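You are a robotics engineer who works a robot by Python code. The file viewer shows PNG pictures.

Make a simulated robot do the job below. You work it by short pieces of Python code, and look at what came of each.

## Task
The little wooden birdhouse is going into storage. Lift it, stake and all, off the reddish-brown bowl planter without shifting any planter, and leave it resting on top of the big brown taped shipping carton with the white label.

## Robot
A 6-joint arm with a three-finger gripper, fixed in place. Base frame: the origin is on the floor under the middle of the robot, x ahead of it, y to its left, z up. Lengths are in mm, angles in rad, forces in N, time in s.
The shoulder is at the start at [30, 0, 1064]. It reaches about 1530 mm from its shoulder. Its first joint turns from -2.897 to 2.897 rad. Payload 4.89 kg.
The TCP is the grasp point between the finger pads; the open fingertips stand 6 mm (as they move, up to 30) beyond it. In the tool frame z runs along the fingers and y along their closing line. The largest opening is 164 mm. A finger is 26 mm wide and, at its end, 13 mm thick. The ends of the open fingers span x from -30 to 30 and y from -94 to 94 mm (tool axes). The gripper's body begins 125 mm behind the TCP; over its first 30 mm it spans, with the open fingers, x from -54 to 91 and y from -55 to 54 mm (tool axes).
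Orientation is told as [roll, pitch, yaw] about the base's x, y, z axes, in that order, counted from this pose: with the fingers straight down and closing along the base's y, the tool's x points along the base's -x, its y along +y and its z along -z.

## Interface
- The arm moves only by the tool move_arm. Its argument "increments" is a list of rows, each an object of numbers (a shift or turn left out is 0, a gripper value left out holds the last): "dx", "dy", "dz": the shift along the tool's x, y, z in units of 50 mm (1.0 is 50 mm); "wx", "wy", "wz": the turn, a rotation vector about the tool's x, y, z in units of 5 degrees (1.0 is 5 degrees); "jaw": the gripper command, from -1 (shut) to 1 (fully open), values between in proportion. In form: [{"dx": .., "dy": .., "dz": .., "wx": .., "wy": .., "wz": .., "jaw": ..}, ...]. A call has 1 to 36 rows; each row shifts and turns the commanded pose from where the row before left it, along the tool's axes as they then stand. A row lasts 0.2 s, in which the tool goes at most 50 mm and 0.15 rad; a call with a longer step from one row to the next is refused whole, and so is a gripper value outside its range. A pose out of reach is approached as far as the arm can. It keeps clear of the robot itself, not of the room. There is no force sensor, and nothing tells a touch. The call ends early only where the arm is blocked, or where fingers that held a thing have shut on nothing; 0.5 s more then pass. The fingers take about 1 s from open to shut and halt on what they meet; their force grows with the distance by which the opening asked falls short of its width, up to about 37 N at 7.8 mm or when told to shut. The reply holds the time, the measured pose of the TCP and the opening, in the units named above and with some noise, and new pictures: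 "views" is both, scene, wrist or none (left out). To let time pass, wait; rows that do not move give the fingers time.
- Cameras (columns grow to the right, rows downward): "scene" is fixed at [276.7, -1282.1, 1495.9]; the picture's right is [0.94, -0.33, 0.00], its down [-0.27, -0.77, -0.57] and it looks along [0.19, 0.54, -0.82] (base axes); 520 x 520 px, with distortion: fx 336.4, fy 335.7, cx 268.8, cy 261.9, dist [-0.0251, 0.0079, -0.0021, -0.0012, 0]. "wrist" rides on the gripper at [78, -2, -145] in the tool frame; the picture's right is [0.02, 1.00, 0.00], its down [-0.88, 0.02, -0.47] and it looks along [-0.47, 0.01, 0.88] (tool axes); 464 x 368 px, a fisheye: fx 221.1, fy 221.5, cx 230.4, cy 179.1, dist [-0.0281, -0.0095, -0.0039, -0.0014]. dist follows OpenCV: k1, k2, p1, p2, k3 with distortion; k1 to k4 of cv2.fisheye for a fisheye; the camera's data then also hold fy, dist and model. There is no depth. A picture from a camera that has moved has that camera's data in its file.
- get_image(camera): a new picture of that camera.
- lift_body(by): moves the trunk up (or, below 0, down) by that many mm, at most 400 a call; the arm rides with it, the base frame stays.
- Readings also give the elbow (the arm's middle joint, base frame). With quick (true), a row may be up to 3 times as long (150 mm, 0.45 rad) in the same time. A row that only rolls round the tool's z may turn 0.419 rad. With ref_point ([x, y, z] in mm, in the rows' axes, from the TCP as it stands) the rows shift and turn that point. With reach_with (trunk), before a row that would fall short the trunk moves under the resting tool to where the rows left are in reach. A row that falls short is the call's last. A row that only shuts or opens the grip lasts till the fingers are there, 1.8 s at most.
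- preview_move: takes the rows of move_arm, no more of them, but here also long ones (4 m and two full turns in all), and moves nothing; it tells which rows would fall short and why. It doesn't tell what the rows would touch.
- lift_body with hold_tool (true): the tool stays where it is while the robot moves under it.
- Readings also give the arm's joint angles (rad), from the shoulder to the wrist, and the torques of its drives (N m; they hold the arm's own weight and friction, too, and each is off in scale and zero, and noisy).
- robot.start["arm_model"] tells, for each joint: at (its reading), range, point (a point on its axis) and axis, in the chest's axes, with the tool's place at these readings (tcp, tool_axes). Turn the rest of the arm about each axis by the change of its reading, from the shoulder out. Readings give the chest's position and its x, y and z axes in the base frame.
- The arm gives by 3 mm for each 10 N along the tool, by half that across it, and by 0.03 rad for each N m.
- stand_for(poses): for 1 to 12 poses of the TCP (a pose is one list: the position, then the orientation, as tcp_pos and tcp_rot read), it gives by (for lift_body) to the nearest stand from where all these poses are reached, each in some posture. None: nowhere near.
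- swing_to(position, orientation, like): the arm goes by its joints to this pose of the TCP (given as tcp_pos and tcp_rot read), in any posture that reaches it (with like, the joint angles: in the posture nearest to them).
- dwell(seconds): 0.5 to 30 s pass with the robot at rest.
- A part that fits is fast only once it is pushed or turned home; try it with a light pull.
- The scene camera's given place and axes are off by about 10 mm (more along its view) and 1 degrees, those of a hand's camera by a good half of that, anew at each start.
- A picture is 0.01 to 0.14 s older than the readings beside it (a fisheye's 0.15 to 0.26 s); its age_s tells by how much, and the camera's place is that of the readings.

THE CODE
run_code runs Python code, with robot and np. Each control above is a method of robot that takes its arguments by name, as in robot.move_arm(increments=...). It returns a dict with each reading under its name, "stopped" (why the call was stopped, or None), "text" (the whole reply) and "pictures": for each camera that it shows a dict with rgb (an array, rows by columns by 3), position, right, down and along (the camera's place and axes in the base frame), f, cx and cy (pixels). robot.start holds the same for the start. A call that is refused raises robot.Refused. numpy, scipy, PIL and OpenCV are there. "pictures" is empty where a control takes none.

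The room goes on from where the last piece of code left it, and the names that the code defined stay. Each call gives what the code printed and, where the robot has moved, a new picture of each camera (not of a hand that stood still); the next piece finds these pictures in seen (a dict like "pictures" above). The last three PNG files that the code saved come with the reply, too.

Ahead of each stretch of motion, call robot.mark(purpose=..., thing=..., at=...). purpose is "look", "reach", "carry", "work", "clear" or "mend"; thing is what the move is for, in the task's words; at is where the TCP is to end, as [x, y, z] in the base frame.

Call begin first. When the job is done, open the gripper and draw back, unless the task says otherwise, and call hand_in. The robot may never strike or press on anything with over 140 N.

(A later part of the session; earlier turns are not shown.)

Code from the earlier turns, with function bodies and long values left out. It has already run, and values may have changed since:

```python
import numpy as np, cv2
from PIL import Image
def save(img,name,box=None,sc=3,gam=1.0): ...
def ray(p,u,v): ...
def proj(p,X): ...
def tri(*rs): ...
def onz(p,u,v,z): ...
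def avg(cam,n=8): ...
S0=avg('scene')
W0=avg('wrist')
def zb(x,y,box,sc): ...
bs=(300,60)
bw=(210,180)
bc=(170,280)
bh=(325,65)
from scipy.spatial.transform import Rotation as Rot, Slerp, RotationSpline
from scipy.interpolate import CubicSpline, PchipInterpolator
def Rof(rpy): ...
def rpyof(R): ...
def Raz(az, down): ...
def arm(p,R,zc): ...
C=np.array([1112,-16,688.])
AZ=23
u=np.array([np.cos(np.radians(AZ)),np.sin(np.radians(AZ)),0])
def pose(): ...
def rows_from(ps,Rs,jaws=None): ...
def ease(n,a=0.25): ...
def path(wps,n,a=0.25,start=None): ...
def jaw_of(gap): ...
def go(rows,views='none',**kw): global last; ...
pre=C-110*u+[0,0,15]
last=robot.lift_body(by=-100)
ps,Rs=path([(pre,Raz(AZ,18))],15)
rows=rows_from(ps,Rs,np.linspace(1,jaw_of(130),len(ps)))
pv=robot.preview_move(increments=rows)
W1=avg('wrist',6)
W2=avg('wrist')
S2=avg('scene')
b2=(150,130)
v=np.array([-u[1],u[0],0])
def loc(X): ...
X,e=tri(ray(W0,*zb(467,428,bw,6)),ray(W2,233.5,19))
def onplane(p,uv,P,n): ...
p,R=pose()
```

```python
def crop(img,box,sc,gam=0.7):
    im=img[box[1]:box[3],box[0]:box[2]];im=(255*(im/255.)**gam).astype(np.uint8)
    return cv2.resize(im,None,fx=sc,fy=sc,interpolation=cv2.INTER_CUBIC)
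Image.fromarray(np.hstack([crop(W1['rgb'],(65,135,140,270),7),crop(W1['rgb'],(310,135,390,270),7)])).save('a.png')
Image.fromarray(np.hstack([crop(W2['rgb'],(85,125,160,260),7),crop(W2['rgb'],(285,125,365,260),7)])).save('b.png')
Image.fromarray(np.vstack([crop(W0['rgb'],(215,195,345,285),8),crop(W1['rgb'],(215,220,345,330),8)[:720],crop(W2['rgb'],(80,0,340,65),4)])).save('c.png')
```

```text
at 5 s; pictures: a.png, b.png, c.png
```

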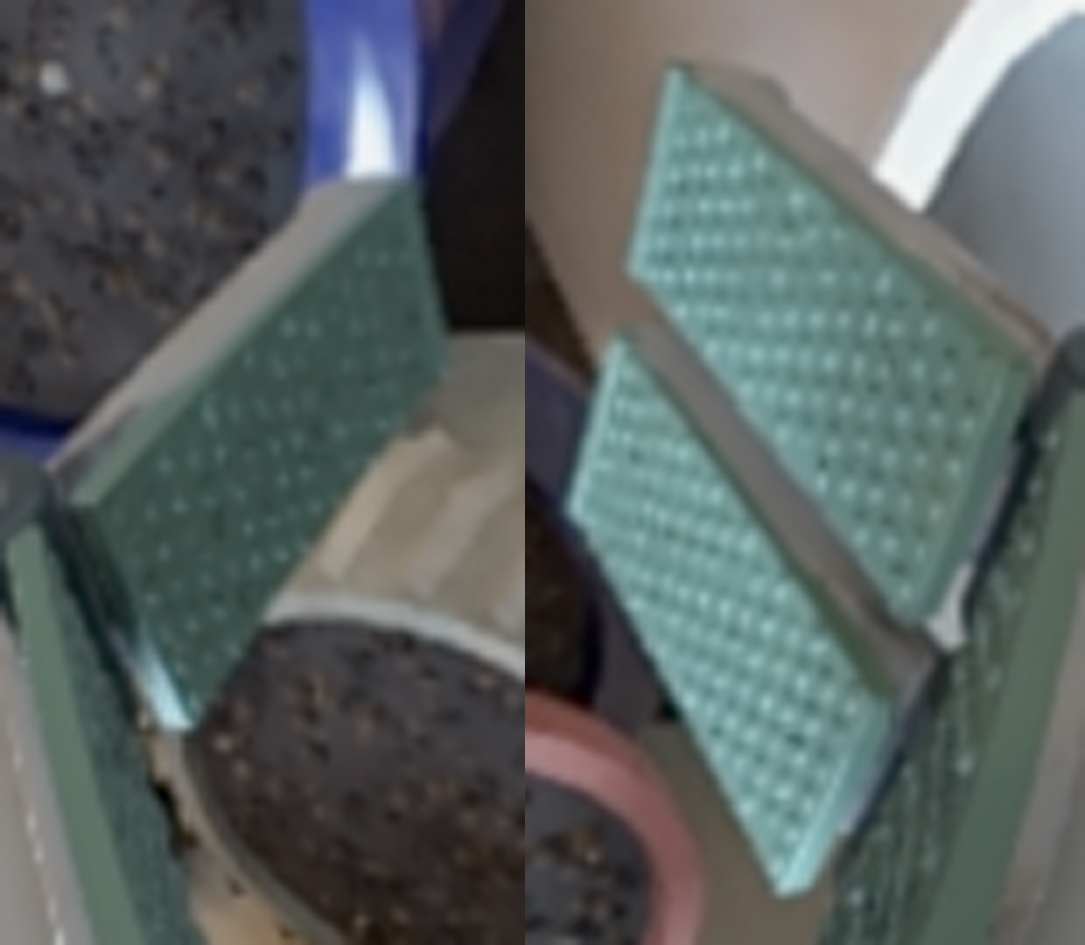

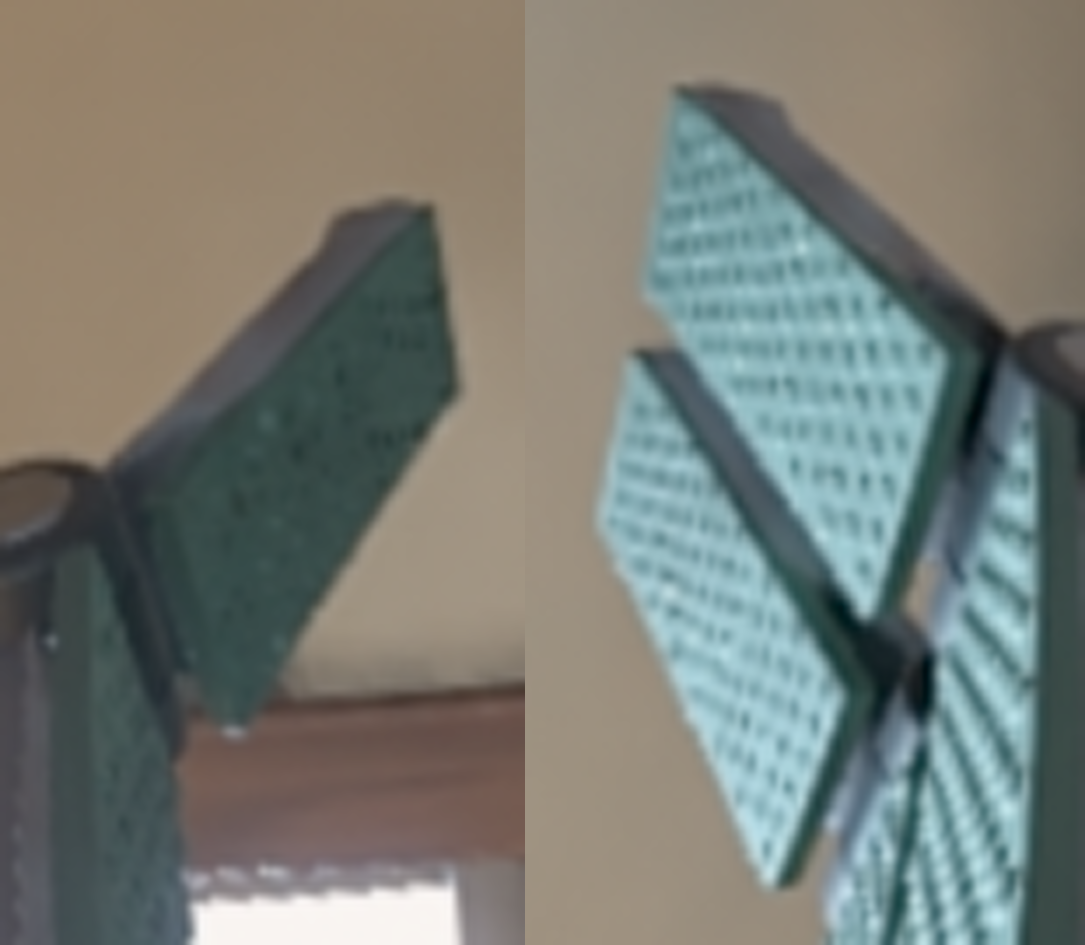

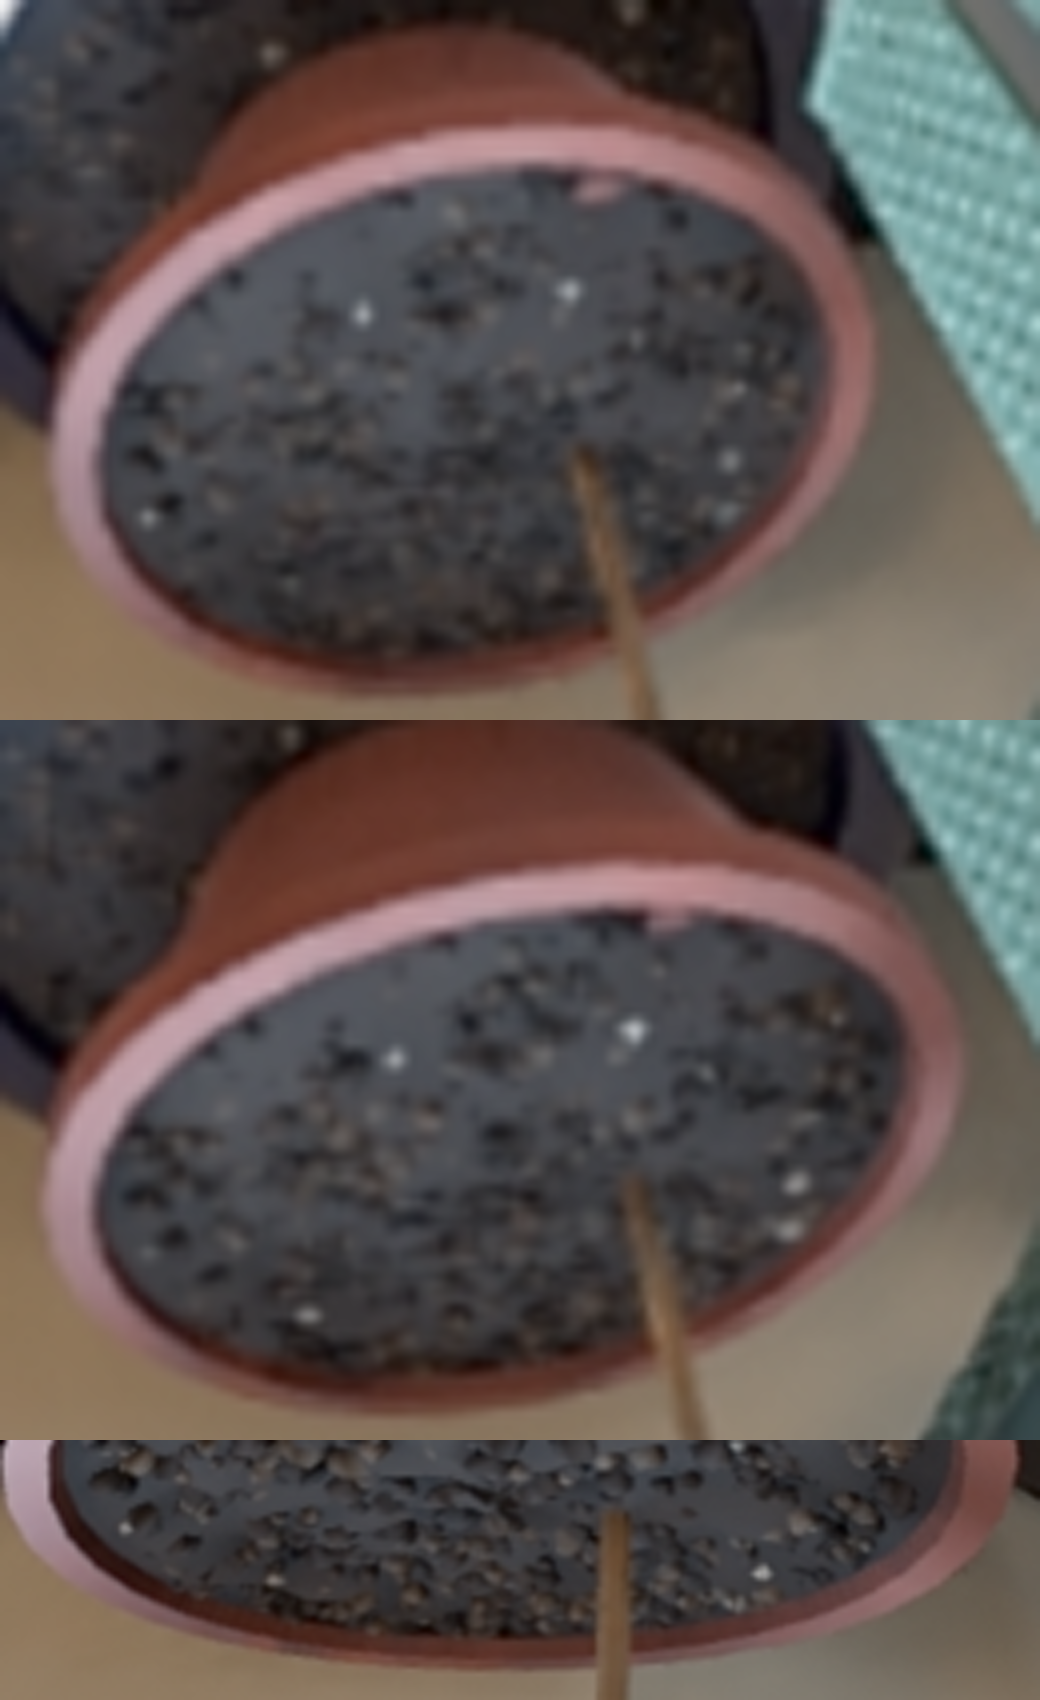

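```python
from scipy.optimize import least_squares
np.set_printoptions(precision=2,suppress=True,linewidth=160)
def camR(p): 
    M=np.stack([p['right'],p['down'],p['along']],1);U,_,Vt=np.linalg.svd(M);return U@Vt
Rt1=Rof([0.001,0,0]); Rtc=Rt1.T@camR(W1); ptc=np.array([78,-2,-145.])
def toolof(p):
    R=camR(p)@Rtc.T; return p['position']-R@ptc,R
def mk(p,pos,R):
    q=dict(p);q['position']=pos;q['right'],q['down'],q['along']=R.T;return q
def corW(p,x):
    t,R=toolof(p); return mk(p,t+R@(ptc+x[:3]),R@Rot.from_rotvec(np.radians(x[3:6])).as_matrix()@Rtc)
def corS(p,x): return mk(p,p['position']+x[:3],Rot.from_rotvec(np.radians(x[3:6])).as_matrix()@camR(p))
def camT(x): return mk(W1,ptc+x[:3],Rot.from_rotvec(np.radians(x[3:6])).as_matrix()@Rtc)
print(toolof(W0)[0],toolof(W1)[0],toolof(W2)[0])
# pads: (gap index, side, x centre, edge sign, tip/back, px)
pads=[]
for gi,bl,br,L,Rr in [(0,(65,135),(310,135),[(415,183),(449,368),(100,498),(193,727)],[(673,68),(628,272),(614,340),(566,514),(1005,368),(912,612),(872,697),(782,895)]),
                     (1,(85,125),(285,125),[(433,205),(462,393),(165,492),(245,733)],[(677,90),(645,293),(633,354),(596,527),(948,348),(872,618),(846,690),(770,888)])]:
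    for (e,b),q in zip([(1,0),(-1,0),(1,1),(-1,1)],L): pads.append((gi,-1,0,e,b,zb(*q,bl,7)))
    for (c,e,b),q in zip([(1,1,0),(1,-1,0),(-1,1,0),(-1,-1,0),(1,1,1),(1,-1,1),(-1,1,1),(-1,-1,1)],Rr): pads.append((gi,1,c,e,b,zb(q[0]-525,q[1],br,7)))
gaps=[163.5,130]
cams={'S':S0,'0':W0,'1':W1,'2':W2}
def house(h):
    cx,cy,zb_,az,w,d,ew,ed,eh,rh,sl=h
    uu=np.array([np.cos(np.radians(az)),np.sin(np.radians(az)),0]);vv=np.array([-uu[1],uu[0],0]);o=np.array([cx,cy,zb_])
    f=lambda a,b,c:o+a*uu+b*vv+[0,0,c]
    return {'fb-':f(-d,-w,0),'fb+':f(-d,w,0),'bb-':f(d,-w,0),'e-':f(-ed,-ew,eh),'e+':f(-ed,ew,eh),'eb-':f(ed,-ew,eh),'rf':f(-ed,0,rh),'rb':f(ed,0,rh),'soil':f(-3,-1,-sl)}
hobs=[('fb-','S',zb(314,517,bh,12)),('fb+','S',zb(175,443,bh,12)),('bb-','S',zb(420,447,bh,12)),('e-','S',zb(362,350,bh,12)),('e+','S',zb(168,268,bh,12)),('eb-','S',zb(495,270,bh,12)),('rf','S',zb(281,192,bh,12)),('rb','S',zb(425,113,bh,12)),('soil','S',zb(232,818,bh,12)),
('fb-','0',zb(442,688,bw,6)),('fb+','0',zb(596,636,bw,6)),('e-','0',zb(429,824,bw,6)),('e+','0',zb(659,753,bw,6)),('soil','0',zb(467,426,bw,6)),('soil','1',zb(632,1178-720,(215,220),8)),
('fb-','2',zb(243,48,b2,5)),('fb+','2',zb(565,55,b2,5)),('e-','2',zb(185,373,b2,5)),('e+','2',zb(612,384,b2,5)),('rf','2',zb(397,574,b2,5)),('soil','2',zb(264,106,(190,0),6))]
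free=[[('S',zb(243,627,bs,8)),('0',zb(569,291,(215,195),8)),('1',zb(633,1029-720,(215,220),8))],
[('S',zb(308,699,bs,8)),('0',zb(362,314,(215,195),8)),('1',zb(394,1058-720,(215,220),8))],
[('0',zb(729,460,(215,195),8)),('1',zb(796,1183-720,(215,220),8)),('2',zb(762,1572-1440,(80,0),4))],
[('0',zb(728,511,(215,195),8)),('1',zb(790,1230-720,(215,220),8)),('2',zb(733,1602-1440,(80,0),4))],
[('0',zb(149,517,(215,195),8)),('2',zb(126,1528-1440,(80,0),4))],
[('S',zb(385,111,bc,4)),('0',zb(421,254,(0,0),6))],[('S',zb(406,146,bc,4)),('0',zb(372,283,(0,0),6))],
[('S',zb(531,15,bc,4)),('0',zb(457,522,(0,0),6))],[('S',zb(653,108,bc,4)),('0',zb(301,679,(0,0),6))],[('S',zb(627,186,bc,4)),('0',zb(269,607,(0,0),6))]]
def res(x,detail=False):
    xw,xs,pp,h=x[:6],x[6:12],x[12:17],x[17:28];F=x[28:].reshape(-1,3)
    cc={k:(corS(c,xs) if k=='S' else corW(c,xw)) for k,c in cams.items()}
    r=[xw[:3]/4,xw[3:]/0.5,xs[:3]/10,xs[3:]/0.8,[(pp[0]-6)/1,(pp[3]-12.5)/1,(pp[4]-17)/1]]
    ct=camT(xw)
    P=[[c*pp[4]+e*pp[3],sd*gaps[gi]/2,pp[gi]-b*pp[2]] for gi,sd,c,e,b,q in pads]
    r1=(proj(ct,P)-[q[-1] for q in pads]).ravel()/0.7
    H=house(h)
    r2=np.concatenate([proj(cc[c],H[n])[0]-q for n,c,q in hobs])/0.5
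    r3=np.concatenate([proj(cc[c],X)[0]-q for X,o in zip(F,free) for c,q in o])/0.4
    if detail: print(r1,r2,r3,sep='\n')
    return np.concatenate(r+[r1,r2,r3])
x0=np.r_[np.zeros(12),6,15,65,12.5,17,1100,-20,668,23,33,33,44,40,67,110,160,np.ravel([tri(*[ray(cams[c],*q) for c,q in o])[0] for o in free])]
sol=least_squares(res,x0,loss='soft_l1');x=sol.x;res(x,True)
print('wrist',x[:6],'scene',x[6:12],'pad',x[12:17],'house',x[17:28],x[28:].reshape(-1,3),sep='\n')
print(np.sqrt(np.diag(np.linalg.inv(sol.jac.T@sol.jac)))[:28])
```

```text
[ 699.79 -198.45  800.72] [ 699.1  -199.96  700.6 ] [1010.78  -59.8   701.53]
[-0.92 -1.31 -0.43 -0.38  0.17  0.31 -0.24  0.66 -0.04 -0.82  1.09 -1.07  1.08 -1.98  2.11 -1.85 -0.36 -2.27 -1.16  1.88  0.31  0.22 -0.48 -0.1   0.18  0.27
 -0.36 -0.06  3.    2.25  1.06  0.68  0.18  0.19  0.64 -0.73  0.93 -0.44  1.89 -0.5  -1.66  0.39 -1.46 -0.39 -1.33  0.81 -0.61  1.28]
[ 0.14 -1.29  0.31 -0.12 -0.01 -0.85 -0.51  1.14 -0.2  -0.03  0.21  0.29  0.38 -0.09 -0.17 -0.63 -1.53  1.34 -1.05  0.02 -0.2  -0.27  0.45  0.62  0.38 -0.5
 -2.61 -0.68 -0.71  1.45  1.11 -0.01  0.81 -0.17  0.24 -0.16  0.02  0.32 -1.3  -0.21 -0.64  0.3 ]
[ 0.04  0.73 -0.37 -0.79  0.62  1.21  0.54 -0.17 -0.99 -1.04  0.92  0.44 -0.31 -0.07  0.43  1.5   0.12 -0.46 -0.49  0.14  0.22  1.3   0.32 -0.51  0.1   0.12
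 -0.05 -0.07  0.06 -0.    0.   -0.06 -0.54  0.01  0.01  0.53  0.42 -0.07  0.02 -0.34  0.13 -0.04  0.   -0.13 -0.17  0.04 -0.    0.17]
wrist
[-3.4   4.69 -7.2  -0.22  0.86  0.02]
scene
[-7.07 -0.84  6.83  0.14  0.48  0.16]
pad
[-0.96 11.12 67.11 12.44 16.61]
house
[1087.76  -19.76  673.62   25.51   32.37   32.52   43.3    41.3    65.48  108.45  162.34]
[[1006.49  -38.23  513.02]
 [1017.34 -108.36  509.55]
 [1102.18   44.63  508.28]
 [1137.56   54.11  504.09]
 [1112.97 -176.14  517.16]
 [ 443.86 -717.8   351.11]
 [ 449.62 -759.12  351.67]
 [ 611.53 -674.16  368.02]
 [ 676.62 -811.5   377.97]
 [ 628.49 -865.67  351.97]]
[0.56 0.53 1.68 0.16 0.25 0.08 9.78 8.84 9.37 0.33 0.41 0.18 1.37 1.37 0.55 0.16 0.2  2.09 1.2  0.49 0.84 0.55 1.75 0.46 1.48 0.68 1.08 1.64]
at 5 s; pictures: none, as the robot has not moved
```

```python
xw,xs=x[:6].copy(),x[6:12].copy()
print('tip px',(proj(corS(S2,xs),[p+R@[xx,-72,13] for xx in (-13,13)])-[210,40]+.5)*6)
AZ=25;u=np.array([np.cos(np.radians(AZ)),np.sin(np.radians(AZ)),0]);v=np.array([-u[1],u[0],0])
C=np.array([1089,-19.5,697.])
G=C-8*u
ps,Rs=path([(G-55*u+[0,0,0],Raz(AZ,9)),(G,Raz(AZ,5))],8,a=0.3)
rows=rows_from(ps,Rs,np.linspace(jaw_of(130),jaw_of(104),len(ps)))
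pv=robot.preview_move(increments=rows);print(pv['text'])
if 'every row' in pv['text']:
    robot.mark(purpose='reach',thing='little wooden birdhouse',at=[float(a) for a in G])
    go(rows)
    W3=avg('wrist');S3=avg('scene')
    save(W3['rgb'],'a.png',None,2.5,0.7)
    save(S3['rgb'],'b.png',(280,55,390,160),9,0.7)
    print({k:proj(corW(W3,xw),X)[0]*2.5 for k,X in house(x[17:28]).items()})
```

```text
tip px [[871.51 401.8 ]
 [857.51 438.62]]
every row is in reach
t: 7.4
tcp_pos: [1082.3, -22.1, 698.3]
tcp_rot: [0.029, -1.485, 0.405]
finger_gap: 103.6
joint angles: [0.185, 1.082, 0.0, 2.82, 1.422, 0.625, -1.449]
joint torques: [0.37, -50.19, -3.36, -10.59, 2.58, -0.23, -0.36]
elbow: [542.6, -98.6, 1245.8]
joints allow a turn about the tool's z of: [4.363, -1.571]
trunk travel left (down, up): [-11.0, 379.0]
chest position: [-0.0, 0.6, 963.8]
chest axes: [[1.0, 0.0, 0.0], [0.0, 1.0, 0.0], [0.0, 0.0, 1.0]]
stopped None
{'fb-': array([425.26, 380.61]), 'fb+': array([681.96, 384.6 ]), 'bb-': array([471.95, 333.04]), 'e-': array([405.14, 606.29]), 'e+': array([700.26, 614.  ]), 'eb-': array([457.32, 484.  ]), 'rf': array([552.28, 709.81]), 'rb': array([559.33, 571.42]), 'soil': array([ 564.46, -106.02])}
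at 7 s; pictures: scene, wrist, a.png, b.png
```

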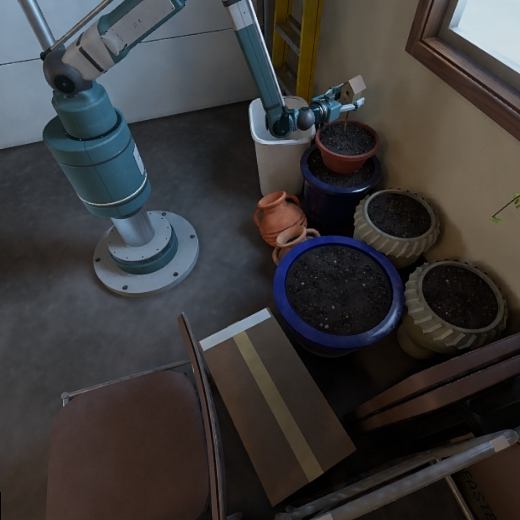

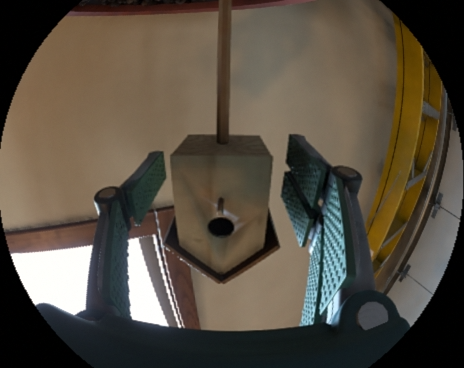

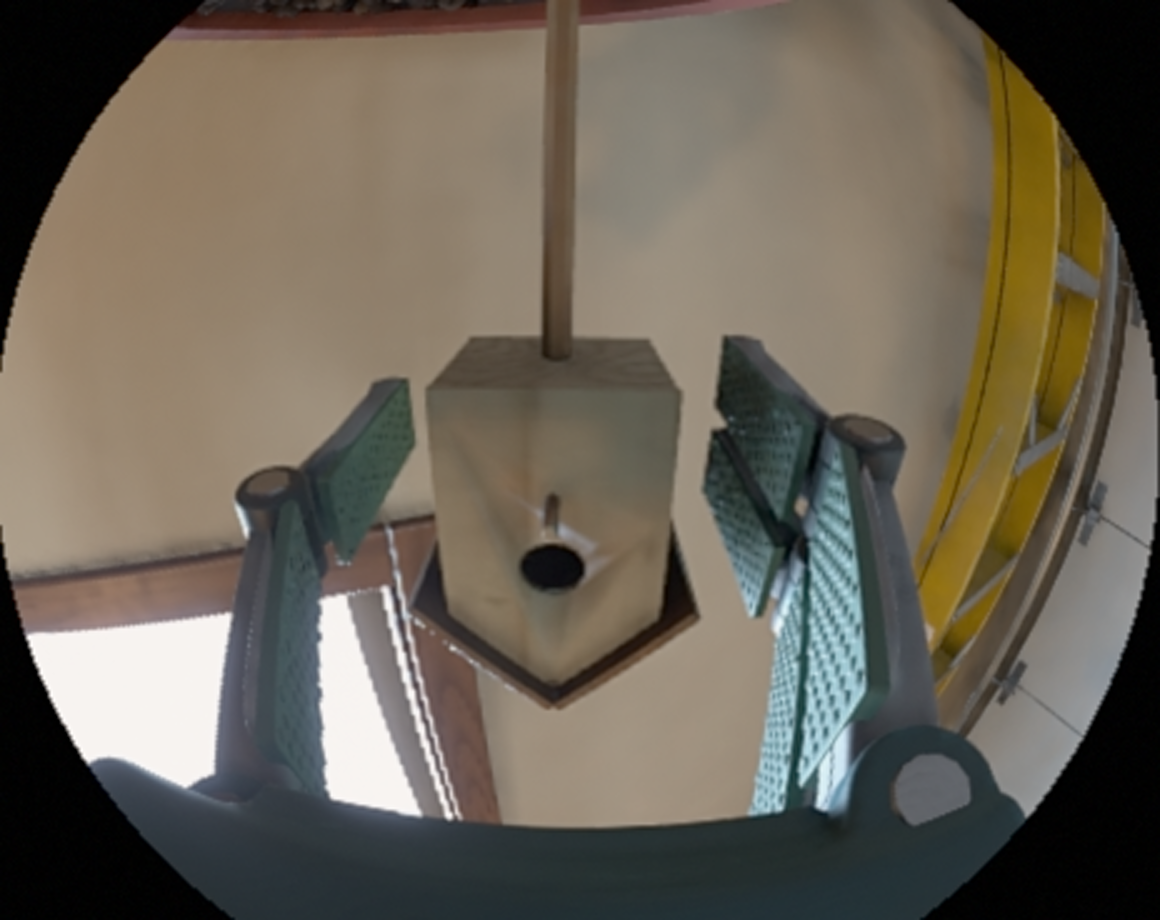

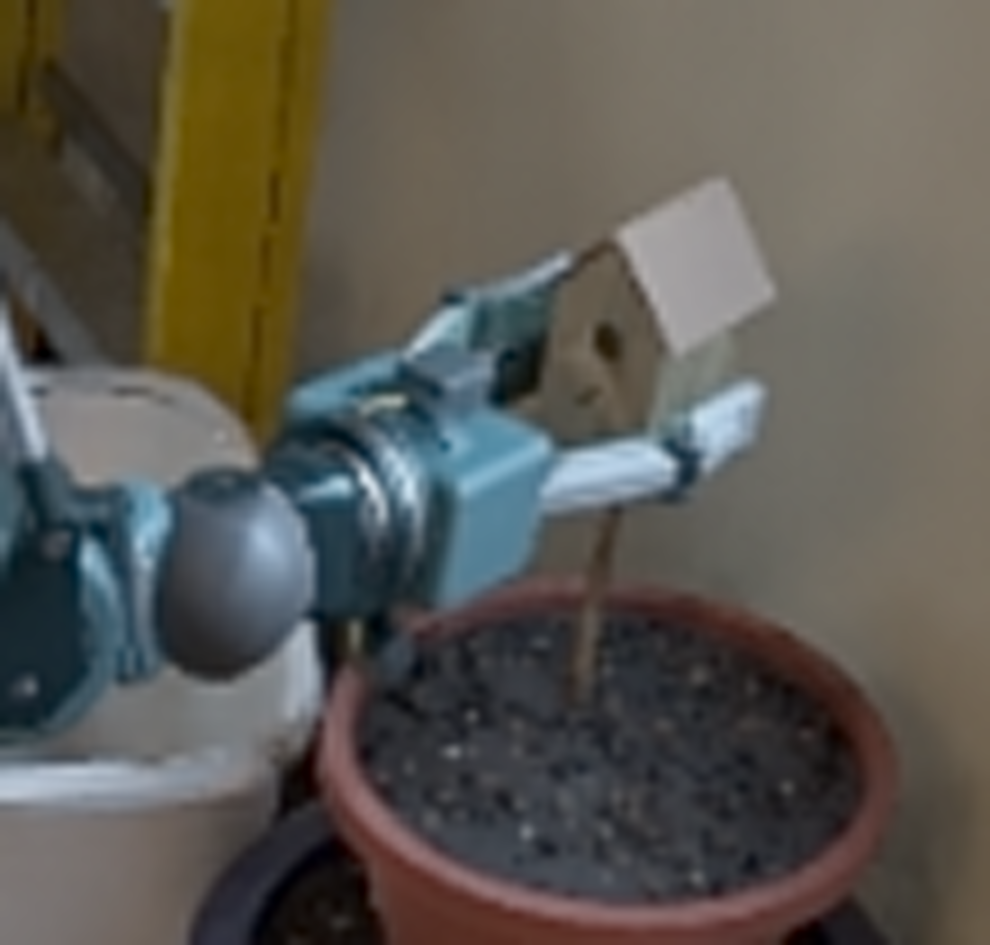

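```python
cams['3']=W3
_h=house
def house(h):
    H=_h(h);H['bb+']=H['bb-']+H['fb+']-H['fb-'];return H
for n,q in [('fb-',(426,388)),('fb+',(682,391)),('bb-',(471,337)),('bb+',(649,339)),('e-',(408,611)),('e+',(701,619)),('rf',(553,711))]:
    hobs.append((n,'3',zb(*q,(0,0),2.5)))
sol=least_squares(res,x,loss='soft_l1');x=sol.x;res(x,True)
print('wrist',x[:6],'scene',x[6:12],'pad',x[12:17],'house',x[17:28],x[28:].reshape(-1,3)[5:7],sep='\n')
xw,xs=x[:6].copy(),x[6:12].copy()
t3,R3=toolof(W3)
HT={k:R3.T@(X-t3) for k,X in house(x[17:28]).items()}
for k in HT: print(k,HT[k])
```

```text
[-0.95 -1.38 -0.43 -0.44  0.19  0.29 -0.19  0.6   0.08 -0.84  1.18 -1.05  1.17 -2.    2.18 -1.85 -0.36 -2.14 -1.21  2.    0.26  0.28 -0.56 -0.07  0.15  0.19
 -0.36 -0.13  2.99  2.23  1.08  0.62  0.28  0.14  0.72 -0.75  1.01 -0.49  1.95 -0.54 -1.67  0.47 -1.51 -0.32 -1.37  0.83 -0.67  1.27]
[-0.14 -1.49  0.43 -0.26  0.   -1.03 -0.56  0.94  0.12 -0.23 -0.05  0.48  0.43  0.08 -0.35 -0.08 -1.41  1.06 -0.81 -0.59 -0.51 -0.45  0.78  0.06  0.19 -0.61
 -2.62 -0.78 -0.71  1.66  1.46  1.24  0.58  1.12  0.7   0.88 -0.11  1.04 -1.02 -0.63 -0.82  0.28 -0.32 -0.79  0.36 -0.34  0.62 -0.14  0.01  0.15 -1.39 -0.05
 -0.23 -1.3   0.22  0.72]
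[ 0.16  0.56 -0.39 -1.08  0.62  1.28  0.71 -0.29 -0.99 -1.37  0.9   0.44 -0.31 -0.05  0.41  1.77  0.14 -0.49 -0.48  0.13  0.22  1.53  0.33 -0.53  0.23  0.29
 -0.12 -0.15  0.02 -0.   -0.   -0.02 -0.58  0.02  0.01  0.57  0.44 -0.08  0.02 -0.36  0.17 -0.05  0.01 -0.17 -0.15  0.04 -0.    0.16]
wrist
[-3.28  4.78 -6.65 -0.18  0.79  0.02]
scene
[-3.82  3.21  3.25  0.16  0.51  0.2 ]
pad
[-0.56 11.53 67.03 12.44 16.6 ]
house
[1085.94  -20.8   674.27   25.08   31.84   32.54   42.86   40.27   64.82  106.79  161.17]
[[ 445.19 -715.89  353.12]
 [ 450.93 -757.03  353.71]]
fb- [ 26.36 -33.49 -26.16]
fb+ [ 26.56  30.19 -26.27]
bb- [ 20.84 -33.36  38.69]
e- [-37.6  -44.33 -39.34]
e+ [-37.33  41.38 -39.49]
eb- [-44.43 -44.17  40.9 ]
rf [-79.29  -1.35 -42.98]
rb [-86.12  -1.19  37.27]
soil [184.54  -3.07  16.9 ]
bb+ [21.04 30.32 38.58]
at 7 s; pictures: none, as the robot has not moved
```

```python
robot.mark(purpose='reach',thing='little wooden birdhouse',at=[float(a) for a in G])
go([{'dy':-1.3/50,'jaw':jaw_of(85)},{'jaw':-1}])
p,R=pose()
if 55<last['finger_gap']<72:
    top=p+[0,0,35]
    robot.mark(purpose='carry',thing='little wooden birdhouse',at=[float(a) for a in top])
    ps,Rs=path([(top,R)],5,a=0.3)
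    go(rows_from(ps,Rs))
W4=avg('wrist');S4=avg('scene')
save(W4['rgb'],'a.png',None,2.5,0.7)
save(S4['rgb'],'b.png',(280,55,390,160),9,0.7)
```

```text
t: 8.9
tcp_pos: [1082.2, -23.8, 697.0]
tcp_rot: [-0.04, -1.492, 0.474]
finger_gap: 64.7
joint angles: [0.187, 1.086, 0.0, 2.82, 1.433, 0.627, -1.463]
joint torques: [0.98, -50.26, -3.89, -10.57, 2.34, -0.19, -0.2]
elbow: [542.4, -96.8, 1239.3]
joints allow a turn about the tool's z of: [4.363, -1.571]
trunk travel left (down, up): [-11.0, 379.0]
chest position: [-0.0, 0.6, 963.8]
chest axes: [[1.0, 0.0, 0.0], [0.0, 1.0, 0.0], [0.0, 0.0, 1.0]]
stopped None
t: 10.4
tcp_pos: [1082.3, -24.4, 732.1]
tcp_rot: [-0.036, -1.49, 0.469]
finger_gap: 64.7
joint angles: [0.187, 1.03, 0.0, 2.789, 1.433, 0.627, -1.461]
joint torques: [0.64, -50.1, -3.2, -11.56, 2.7, -0.15, -0.18]
elbow: [529.4, -95.0, 1269.5]
joints allow a turn about the tool's z of: [4.363, -1.571]
trunk travel left (down, up): [-11.0, 379.0]
chest position: [-0.0, 0.6, 963.8]
chest axes: [[1.0, 0.0, 0.0], [0.0, 1.0, 0.0], [0.0, 0.0, 1.0]]
stopped None
at 10 s; pictures: scene, wrist, a.png, b.png
```

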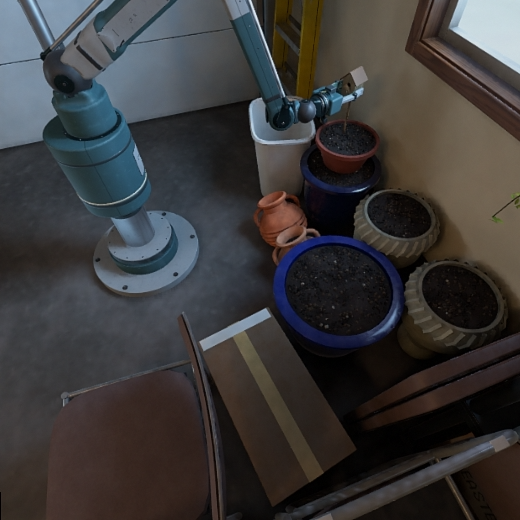

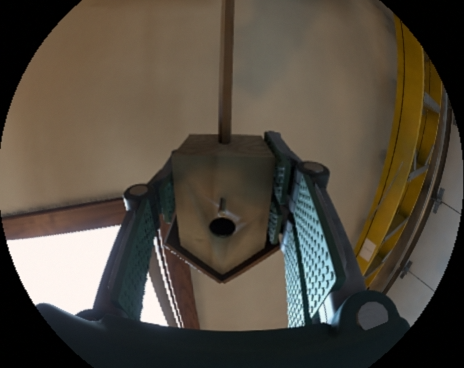

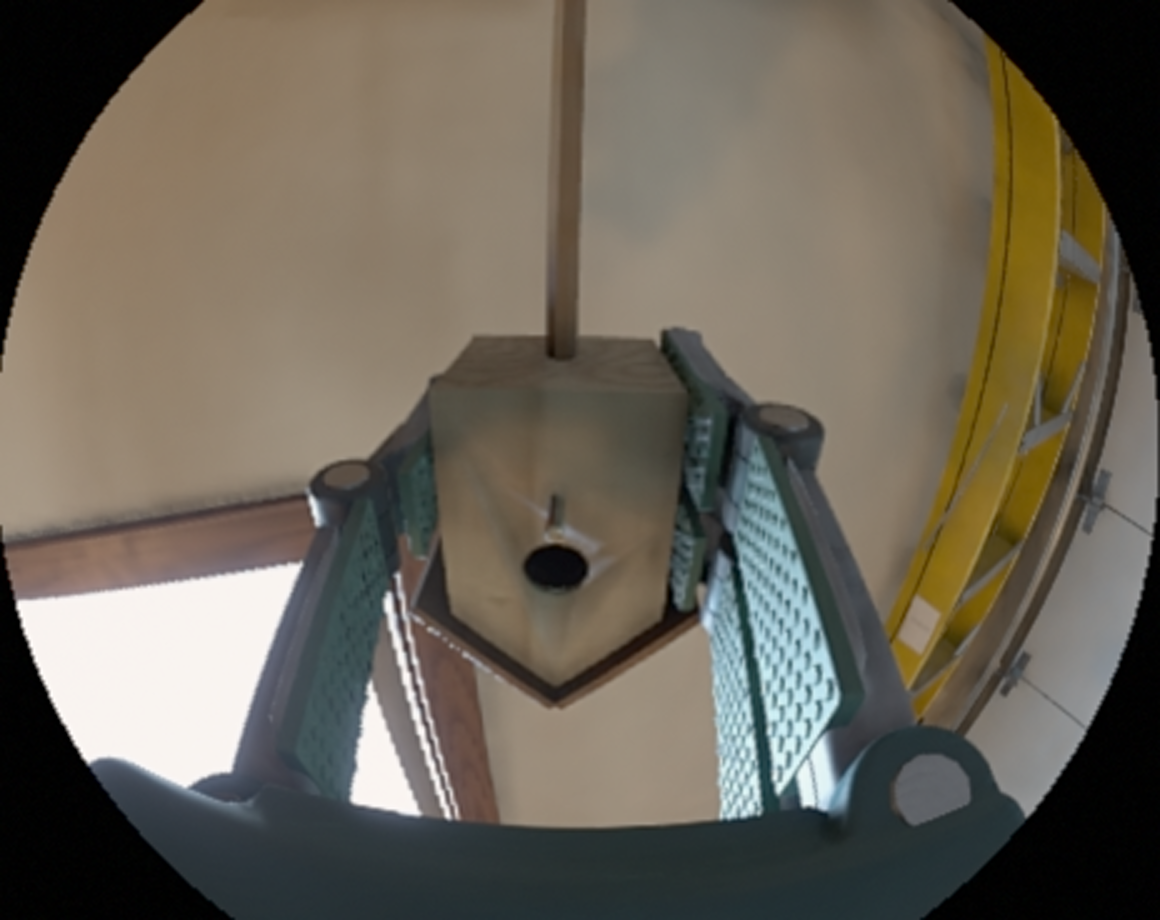

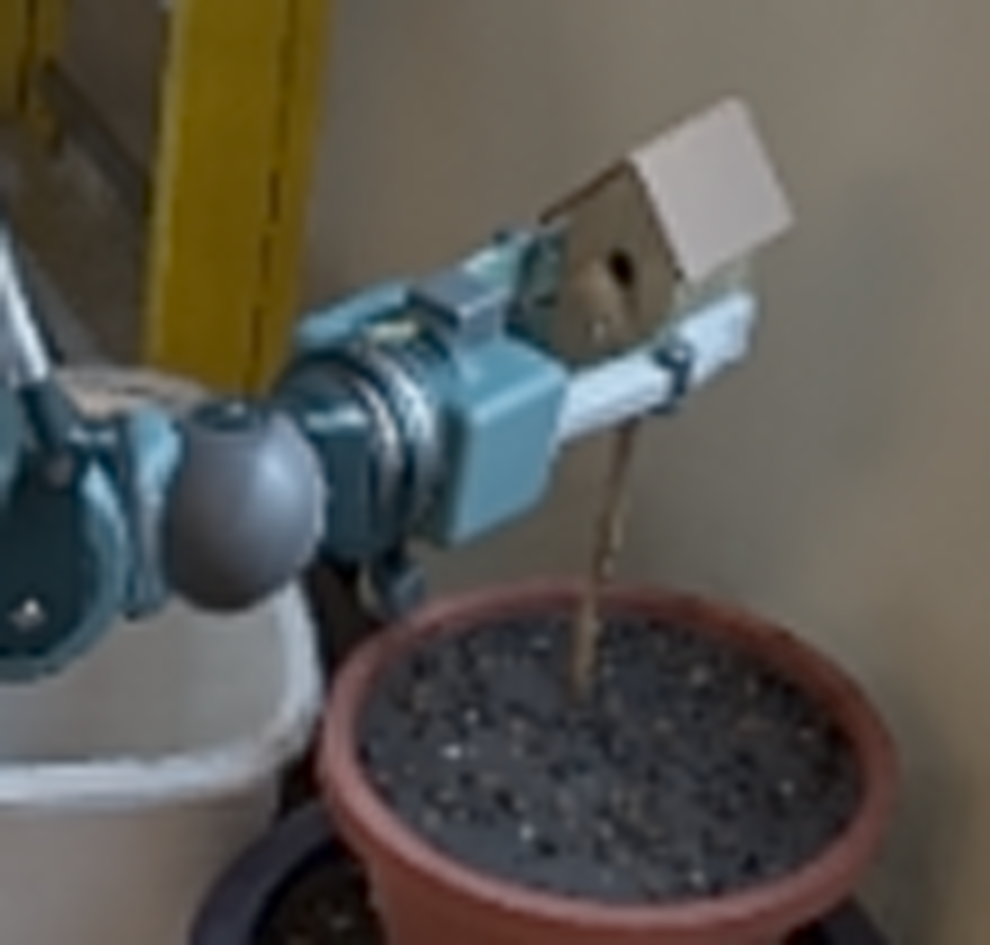

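```python
p,R=pose()
top=p+[0,0,135]
robot.mark(purpose='carry',thing='little wooden birdhouse',at=[float(a) for a in top])
ps,Rs=path([(top,R)],9,a=0.3)
go(rows_from(ps,Rs))
W5=avg('wrist');S5=avg('scene')
save(S5['rgb'],'b.png',(280,20,400,160),8,0.7)
```

```text
t: 12.4
tcp_pos: [1081.1, -23.6, 867.5]
tcp_rot: [-0.032, -1.49, 0.468]
finger_gap: 64.7
joint angles: [0.188, 0.817, 0.0, 2.637, 1.431, 0.627, -1.461]
joint torques: [0.34, -46.69, -3.01, -14.2, 2.63, -0.25, -0.24]
elbow: [456.1, -83.2, 1369.0]
joints allow a turn about the tool's z of: [4.363, -1.571]
trunk travel left (down, up): [-11.0, 379.0]
chest position: [-0.0, 0.6, 963.8]
chest axes: [[1.0, 0.0, 0.0], [0.0, 1.0, 0.0], [0.0, 0.0, 1.0]]
stopped None
at 12 s; pictures: scene, wrist, b.png
```

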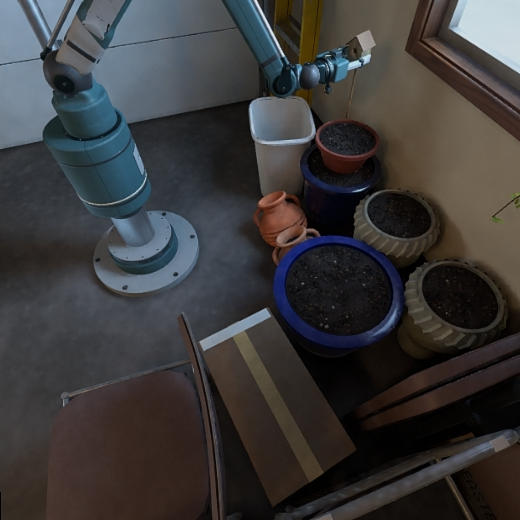

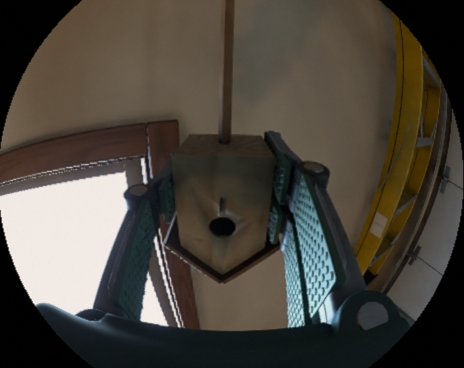

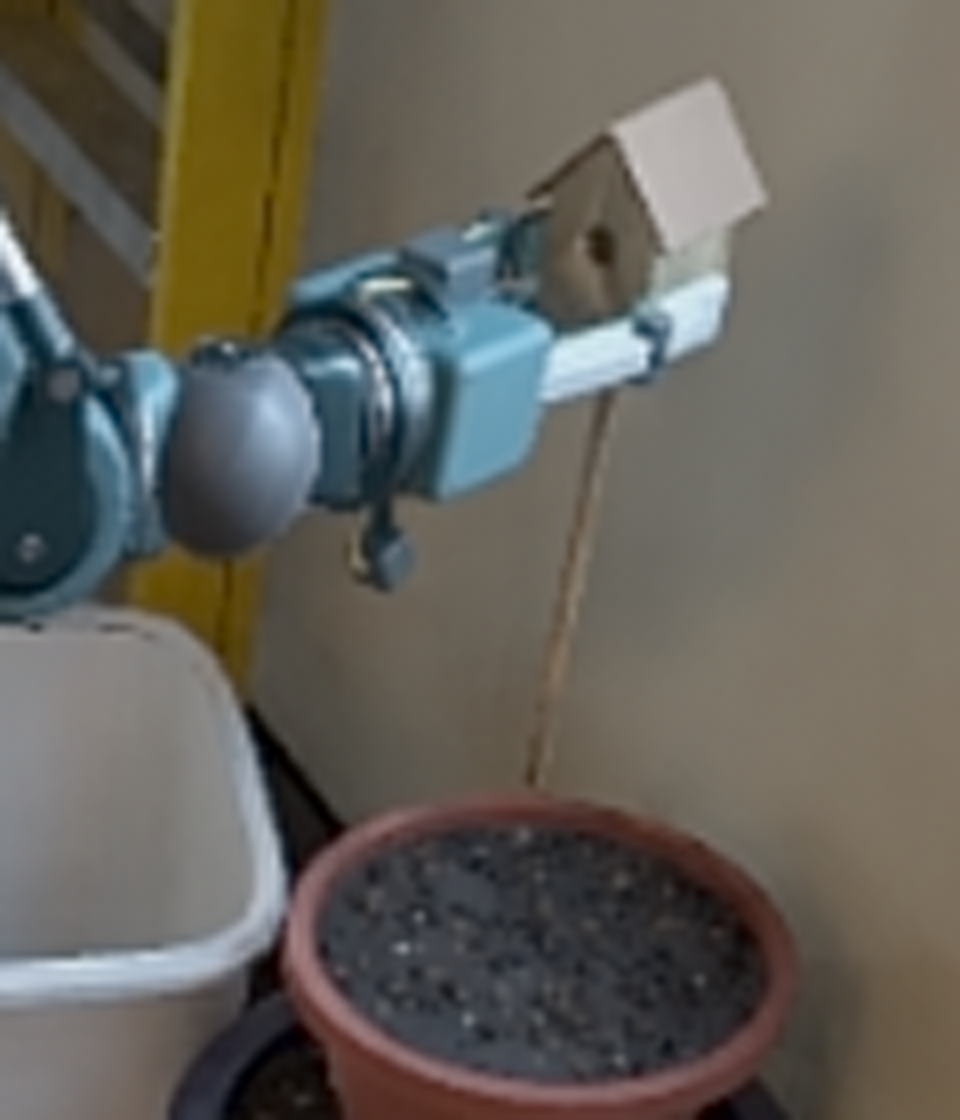

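```python
Sc=corS(S5,xs);t5,R5=toolof(W5)
tip=onplane(Sc,zb(535,785,(280,20),8),t5+3*R5[:,1],R5[:,1]);print('tip',tip,R5.T@(tip-t5))
K=np.array([onz(Sc,*zb(*a,bc,4),352) for a in [(393,107),(110,250),(412,908),(747,677)]]);print(K,K.mean(0),[np.linalg.norm(K[i]-K[i-1]) for i in range(4)])
ax=(K[2]+K[3]-K[0]-K[1]);ax/=np.linalg.norm(ax);print(ax,np.degrees(np.arctan2(ax[1],ax[0])))
for z in (700,800,900):
  print(z,[onz(Sc,*zb(*a,(0,280),4),z) for a in [(738,130),(800,290),(860,480),(890,640),(900,780),(903,950)]])
for z in (500,600,750):
  print('table',z,[onz(Sc,*zb(*a,(260,300),4),z) for a in [(335,462),(385,435),(615,295),(1039,125)]])
for z in (800,950):
  print('folded chair',z,[onz(Sc,*zb(*a,(260,300),4),z) for a in [(230,870),(600,700),(980,520)]])
for z in (600,800,1000): print('twig',z,onz(Sc,493,218,z))
# wrist housing size
w=t5-297*R5[:,2];print('wrist px',(proj(Sc,w)-[280,20]+.5)*8,'mm per zoom px',((w-Sc['position'])@Sc['along'])/336/8)
```

```text
tip [1090.1   -15.45  589.98] [275.53   3.    34.18]
[[  453.89  -713.83   352.  ]
 [  168.19  -765.56   352.  ]
 [  262.66 -1310.07   352.  ]
 [  548.31 -1258.59   352.  ]] [  358.26 -1012.01   352.  ] [np.float64(552.887719023003), np.float64(290.3411712043014), np.float64(552.6465756364195), np.float64(290.2453626181758)]
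[ 0.17 -0.99  0.  ] -80.16204018608025
700 [array([ 185.31, -828.24,  700.  ]), array([ 200.22, -948.68,  700.  ]), array([  207.97, -1069.35,   700.  ]), array([  203.21, -1154.33,   700.  ]), array([  191.65, -1218.28,   700.  ]), array([  174.89, -1286.65,   700.  ])]
800 [array([ 196.26, -884.63,  800.  ]), array([ 209.31, -990.  ,  800.  ]), array([  216.1 , -1095.57,   800.  ]), array([  211.93, -1169.92,   800.  ]), array([  201.81, -1225.86,   800.  ]), array([  187.15, -1285.68,   800.  ])]
900 [array([ 207.22, -941.02,  900.  ]), array([  218.4 , -1031.32,   900.  ]), array([  224.22, -1121.79,   900.  ]), array([  220.65, -1185.5 ,   900.  ]), array([  211.98, -1233.45,   900.  ]), array([  199.41, -1284.71,   900.  ])]
table 500 [array([  517.26, -1174.65,   500.  ]), array([  557.9, -1170.4,   500. ]), array([  762.96, -1140.18,   500.  ]), array([ 1156.8 , -1139.06,   500.  ])]
table 600 [array([  492.8 , -1185.08,   600.  ]), array([  529.37, -1181.26,   600.  ]), array([  713.91, -1154.06,   600.  ]), array([ 1068.33, -1153.06,   600.  ])]
table 750 [array([  456.11, -1200.73,   750.  ]), array([  486.58, -1197.55,   750.  ]), array([  640.34, -1174.89,   750.  ]), array([  935.63, -1174.05,   750.  ])]
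folded chair 800 [array([  332.03, -1336.15,   800.  ]), array([  510.87, -1334.82,   800.  ]), array([  720.31, -1332.76,   800.  ])]
folded chair 950 [array([  319.34, -1323.86,   950.  ]), array([  459.81, -1322.82,   950.  ]), array([  624.32, -1321.21,   950.  ])]
twig 600 [1294.28 -772.18  600.  ]
twig 800 [1067.09 -884.89  800.  ]
twig 1000 [ 839.9 -997.6 1000. ]
wrist px [[231.07 449.1 ]] mm per zoom px 0.45028267243708264
at 12 s; pictures: none, as the robot has not moved
```

```python
hover=np.array([380,-1046,450.])
wps=[(np.array([970,-330,845.]),Raz(0,35)),(np.array([730,-680,750.]),Raz(-38,68)),(np.array([450,-975,590.]),Raz(-72,88)),(hover,Raz(-80,90))]
ps,Rs=path(wps,36,a=0.17)
rows=rows_from(ps,Rs)
print(max(np.linalg.norm([r['dx'],r['dy'],r['dz']]) for r in rows),max(np.radians(5*np.linalg.norm([r['wx'],r['wy'],r['wz']])) for r in rows))
for i in range(0,37,4): print(ps[i].round(),(ps[i]+Rs[i]@[277,3,34]).round(),arm(ps[i],Rs[i],964)[1:])
pv=robot.preview_move(increments=rows);print(pv['text'])
```

```text
0.9686326806606778 0.09596942879971945
[1081.  -24.  868.] [1091.  -17.  589.] (np.float64(0.816), np.float64(2.637))
[1065.  -83.  866.] [1048.  -81.  588.] (np.float64(0.764), np.float64(2.618))
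[1010. -241.  855.] [ 920. -243.  591.] (np.float64(0.651), np.float64(2.543))
[ 932. -402.  834.] [ 777. -372.  603.] (np.float64(0.598), np.float64(2.46))
[ 831. -552.  795.] [ 644. -459.  610.] (np.float64(0.621), np.float64(2.411))
[ 721. -691.  746.] [ 532. -533.  613.] (np.float64(0.711), np.float64(2.366))
[ 598. -827.  691.] [ 446. -613.  596.] (np.float64(0.841), np.float64(2.336))
[ 479. -946.  618.] [ 379. -691.  562.] (np.float64(1.03), np.float64(2.279))
[  402. -1024.   506.] [ 343. -754.  468.] (np.float64(1.252), np.float64(2.258))
[  380. -1046.   450.] [ 335. -773.  416.] (np.float64(1.352), np.float64(2.254))
every row is in reach
at 12 s; pictures: scene, wrist
```

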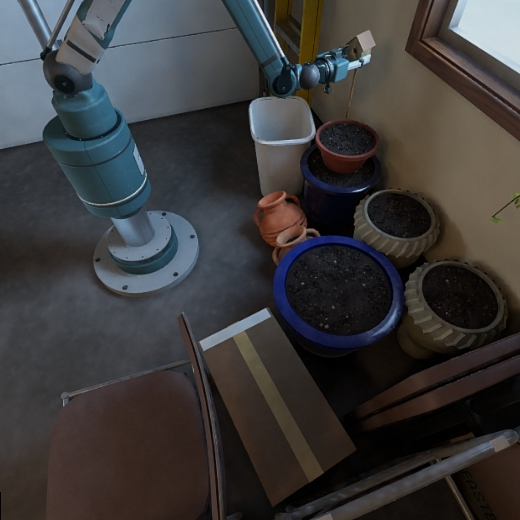

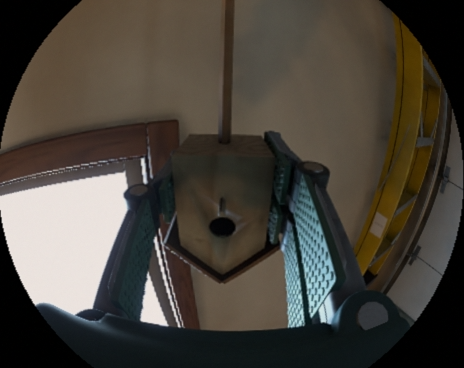

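```python
rad=np.array([w[0]-30,w[1],0]);rad/=np.linalg.norm(rad);side=np.array([rad[1],-rad[0],0])
j=w-100*rad
X,e=tri(ray(Sc,*zb(30,547,(280,20),8)),(j,side));hw=(X-j)@side;print('half width',hw,e)
if hw<95:
    robot.mark(purpose='carry',thing='little wooden birdhouse',at=[float(a) for a in hover])
    go(rows)
    W6=avg('wrist');S6=avg('scene')
    save(W6['rgb'],'a.png',None,2.5,0.6)
    save(S6['rgb'],'b.png',(150,240,420,520),4,0.7)
```

```text
half width 67.55831638308722 [2.0, 2.0]
t: 19.9
tcp_pos: [378.5, -1043.9, 448.3]
tcp_rot: [-0.004, 0.004, -1.395]
finger_gap: 64.7
joint angles: [1.248, 1.351, 0.0, 2.258, -0.002, 1.574, 0.147]
joint torques: [0.12, -62.65, -2.89, -18.39, 0.04, 0.35, -0.35]
elbow: [213.0, -547.4, 1094.5]
joints allow a turn about the tool's z of: [2.793, -3.142]
trunk travel left (down, up): [-11.0, 379.0]
chest position: [-0.0, 0.5, 963.8]
chest axes: [[1.0, 0.0, -0.0001], [0.0, 1.0, 0.0002], [0.0001, -0.0002, 1.0]]
stopped None
at 20 s; pictures: scene, wrist, a.png, b.png
```

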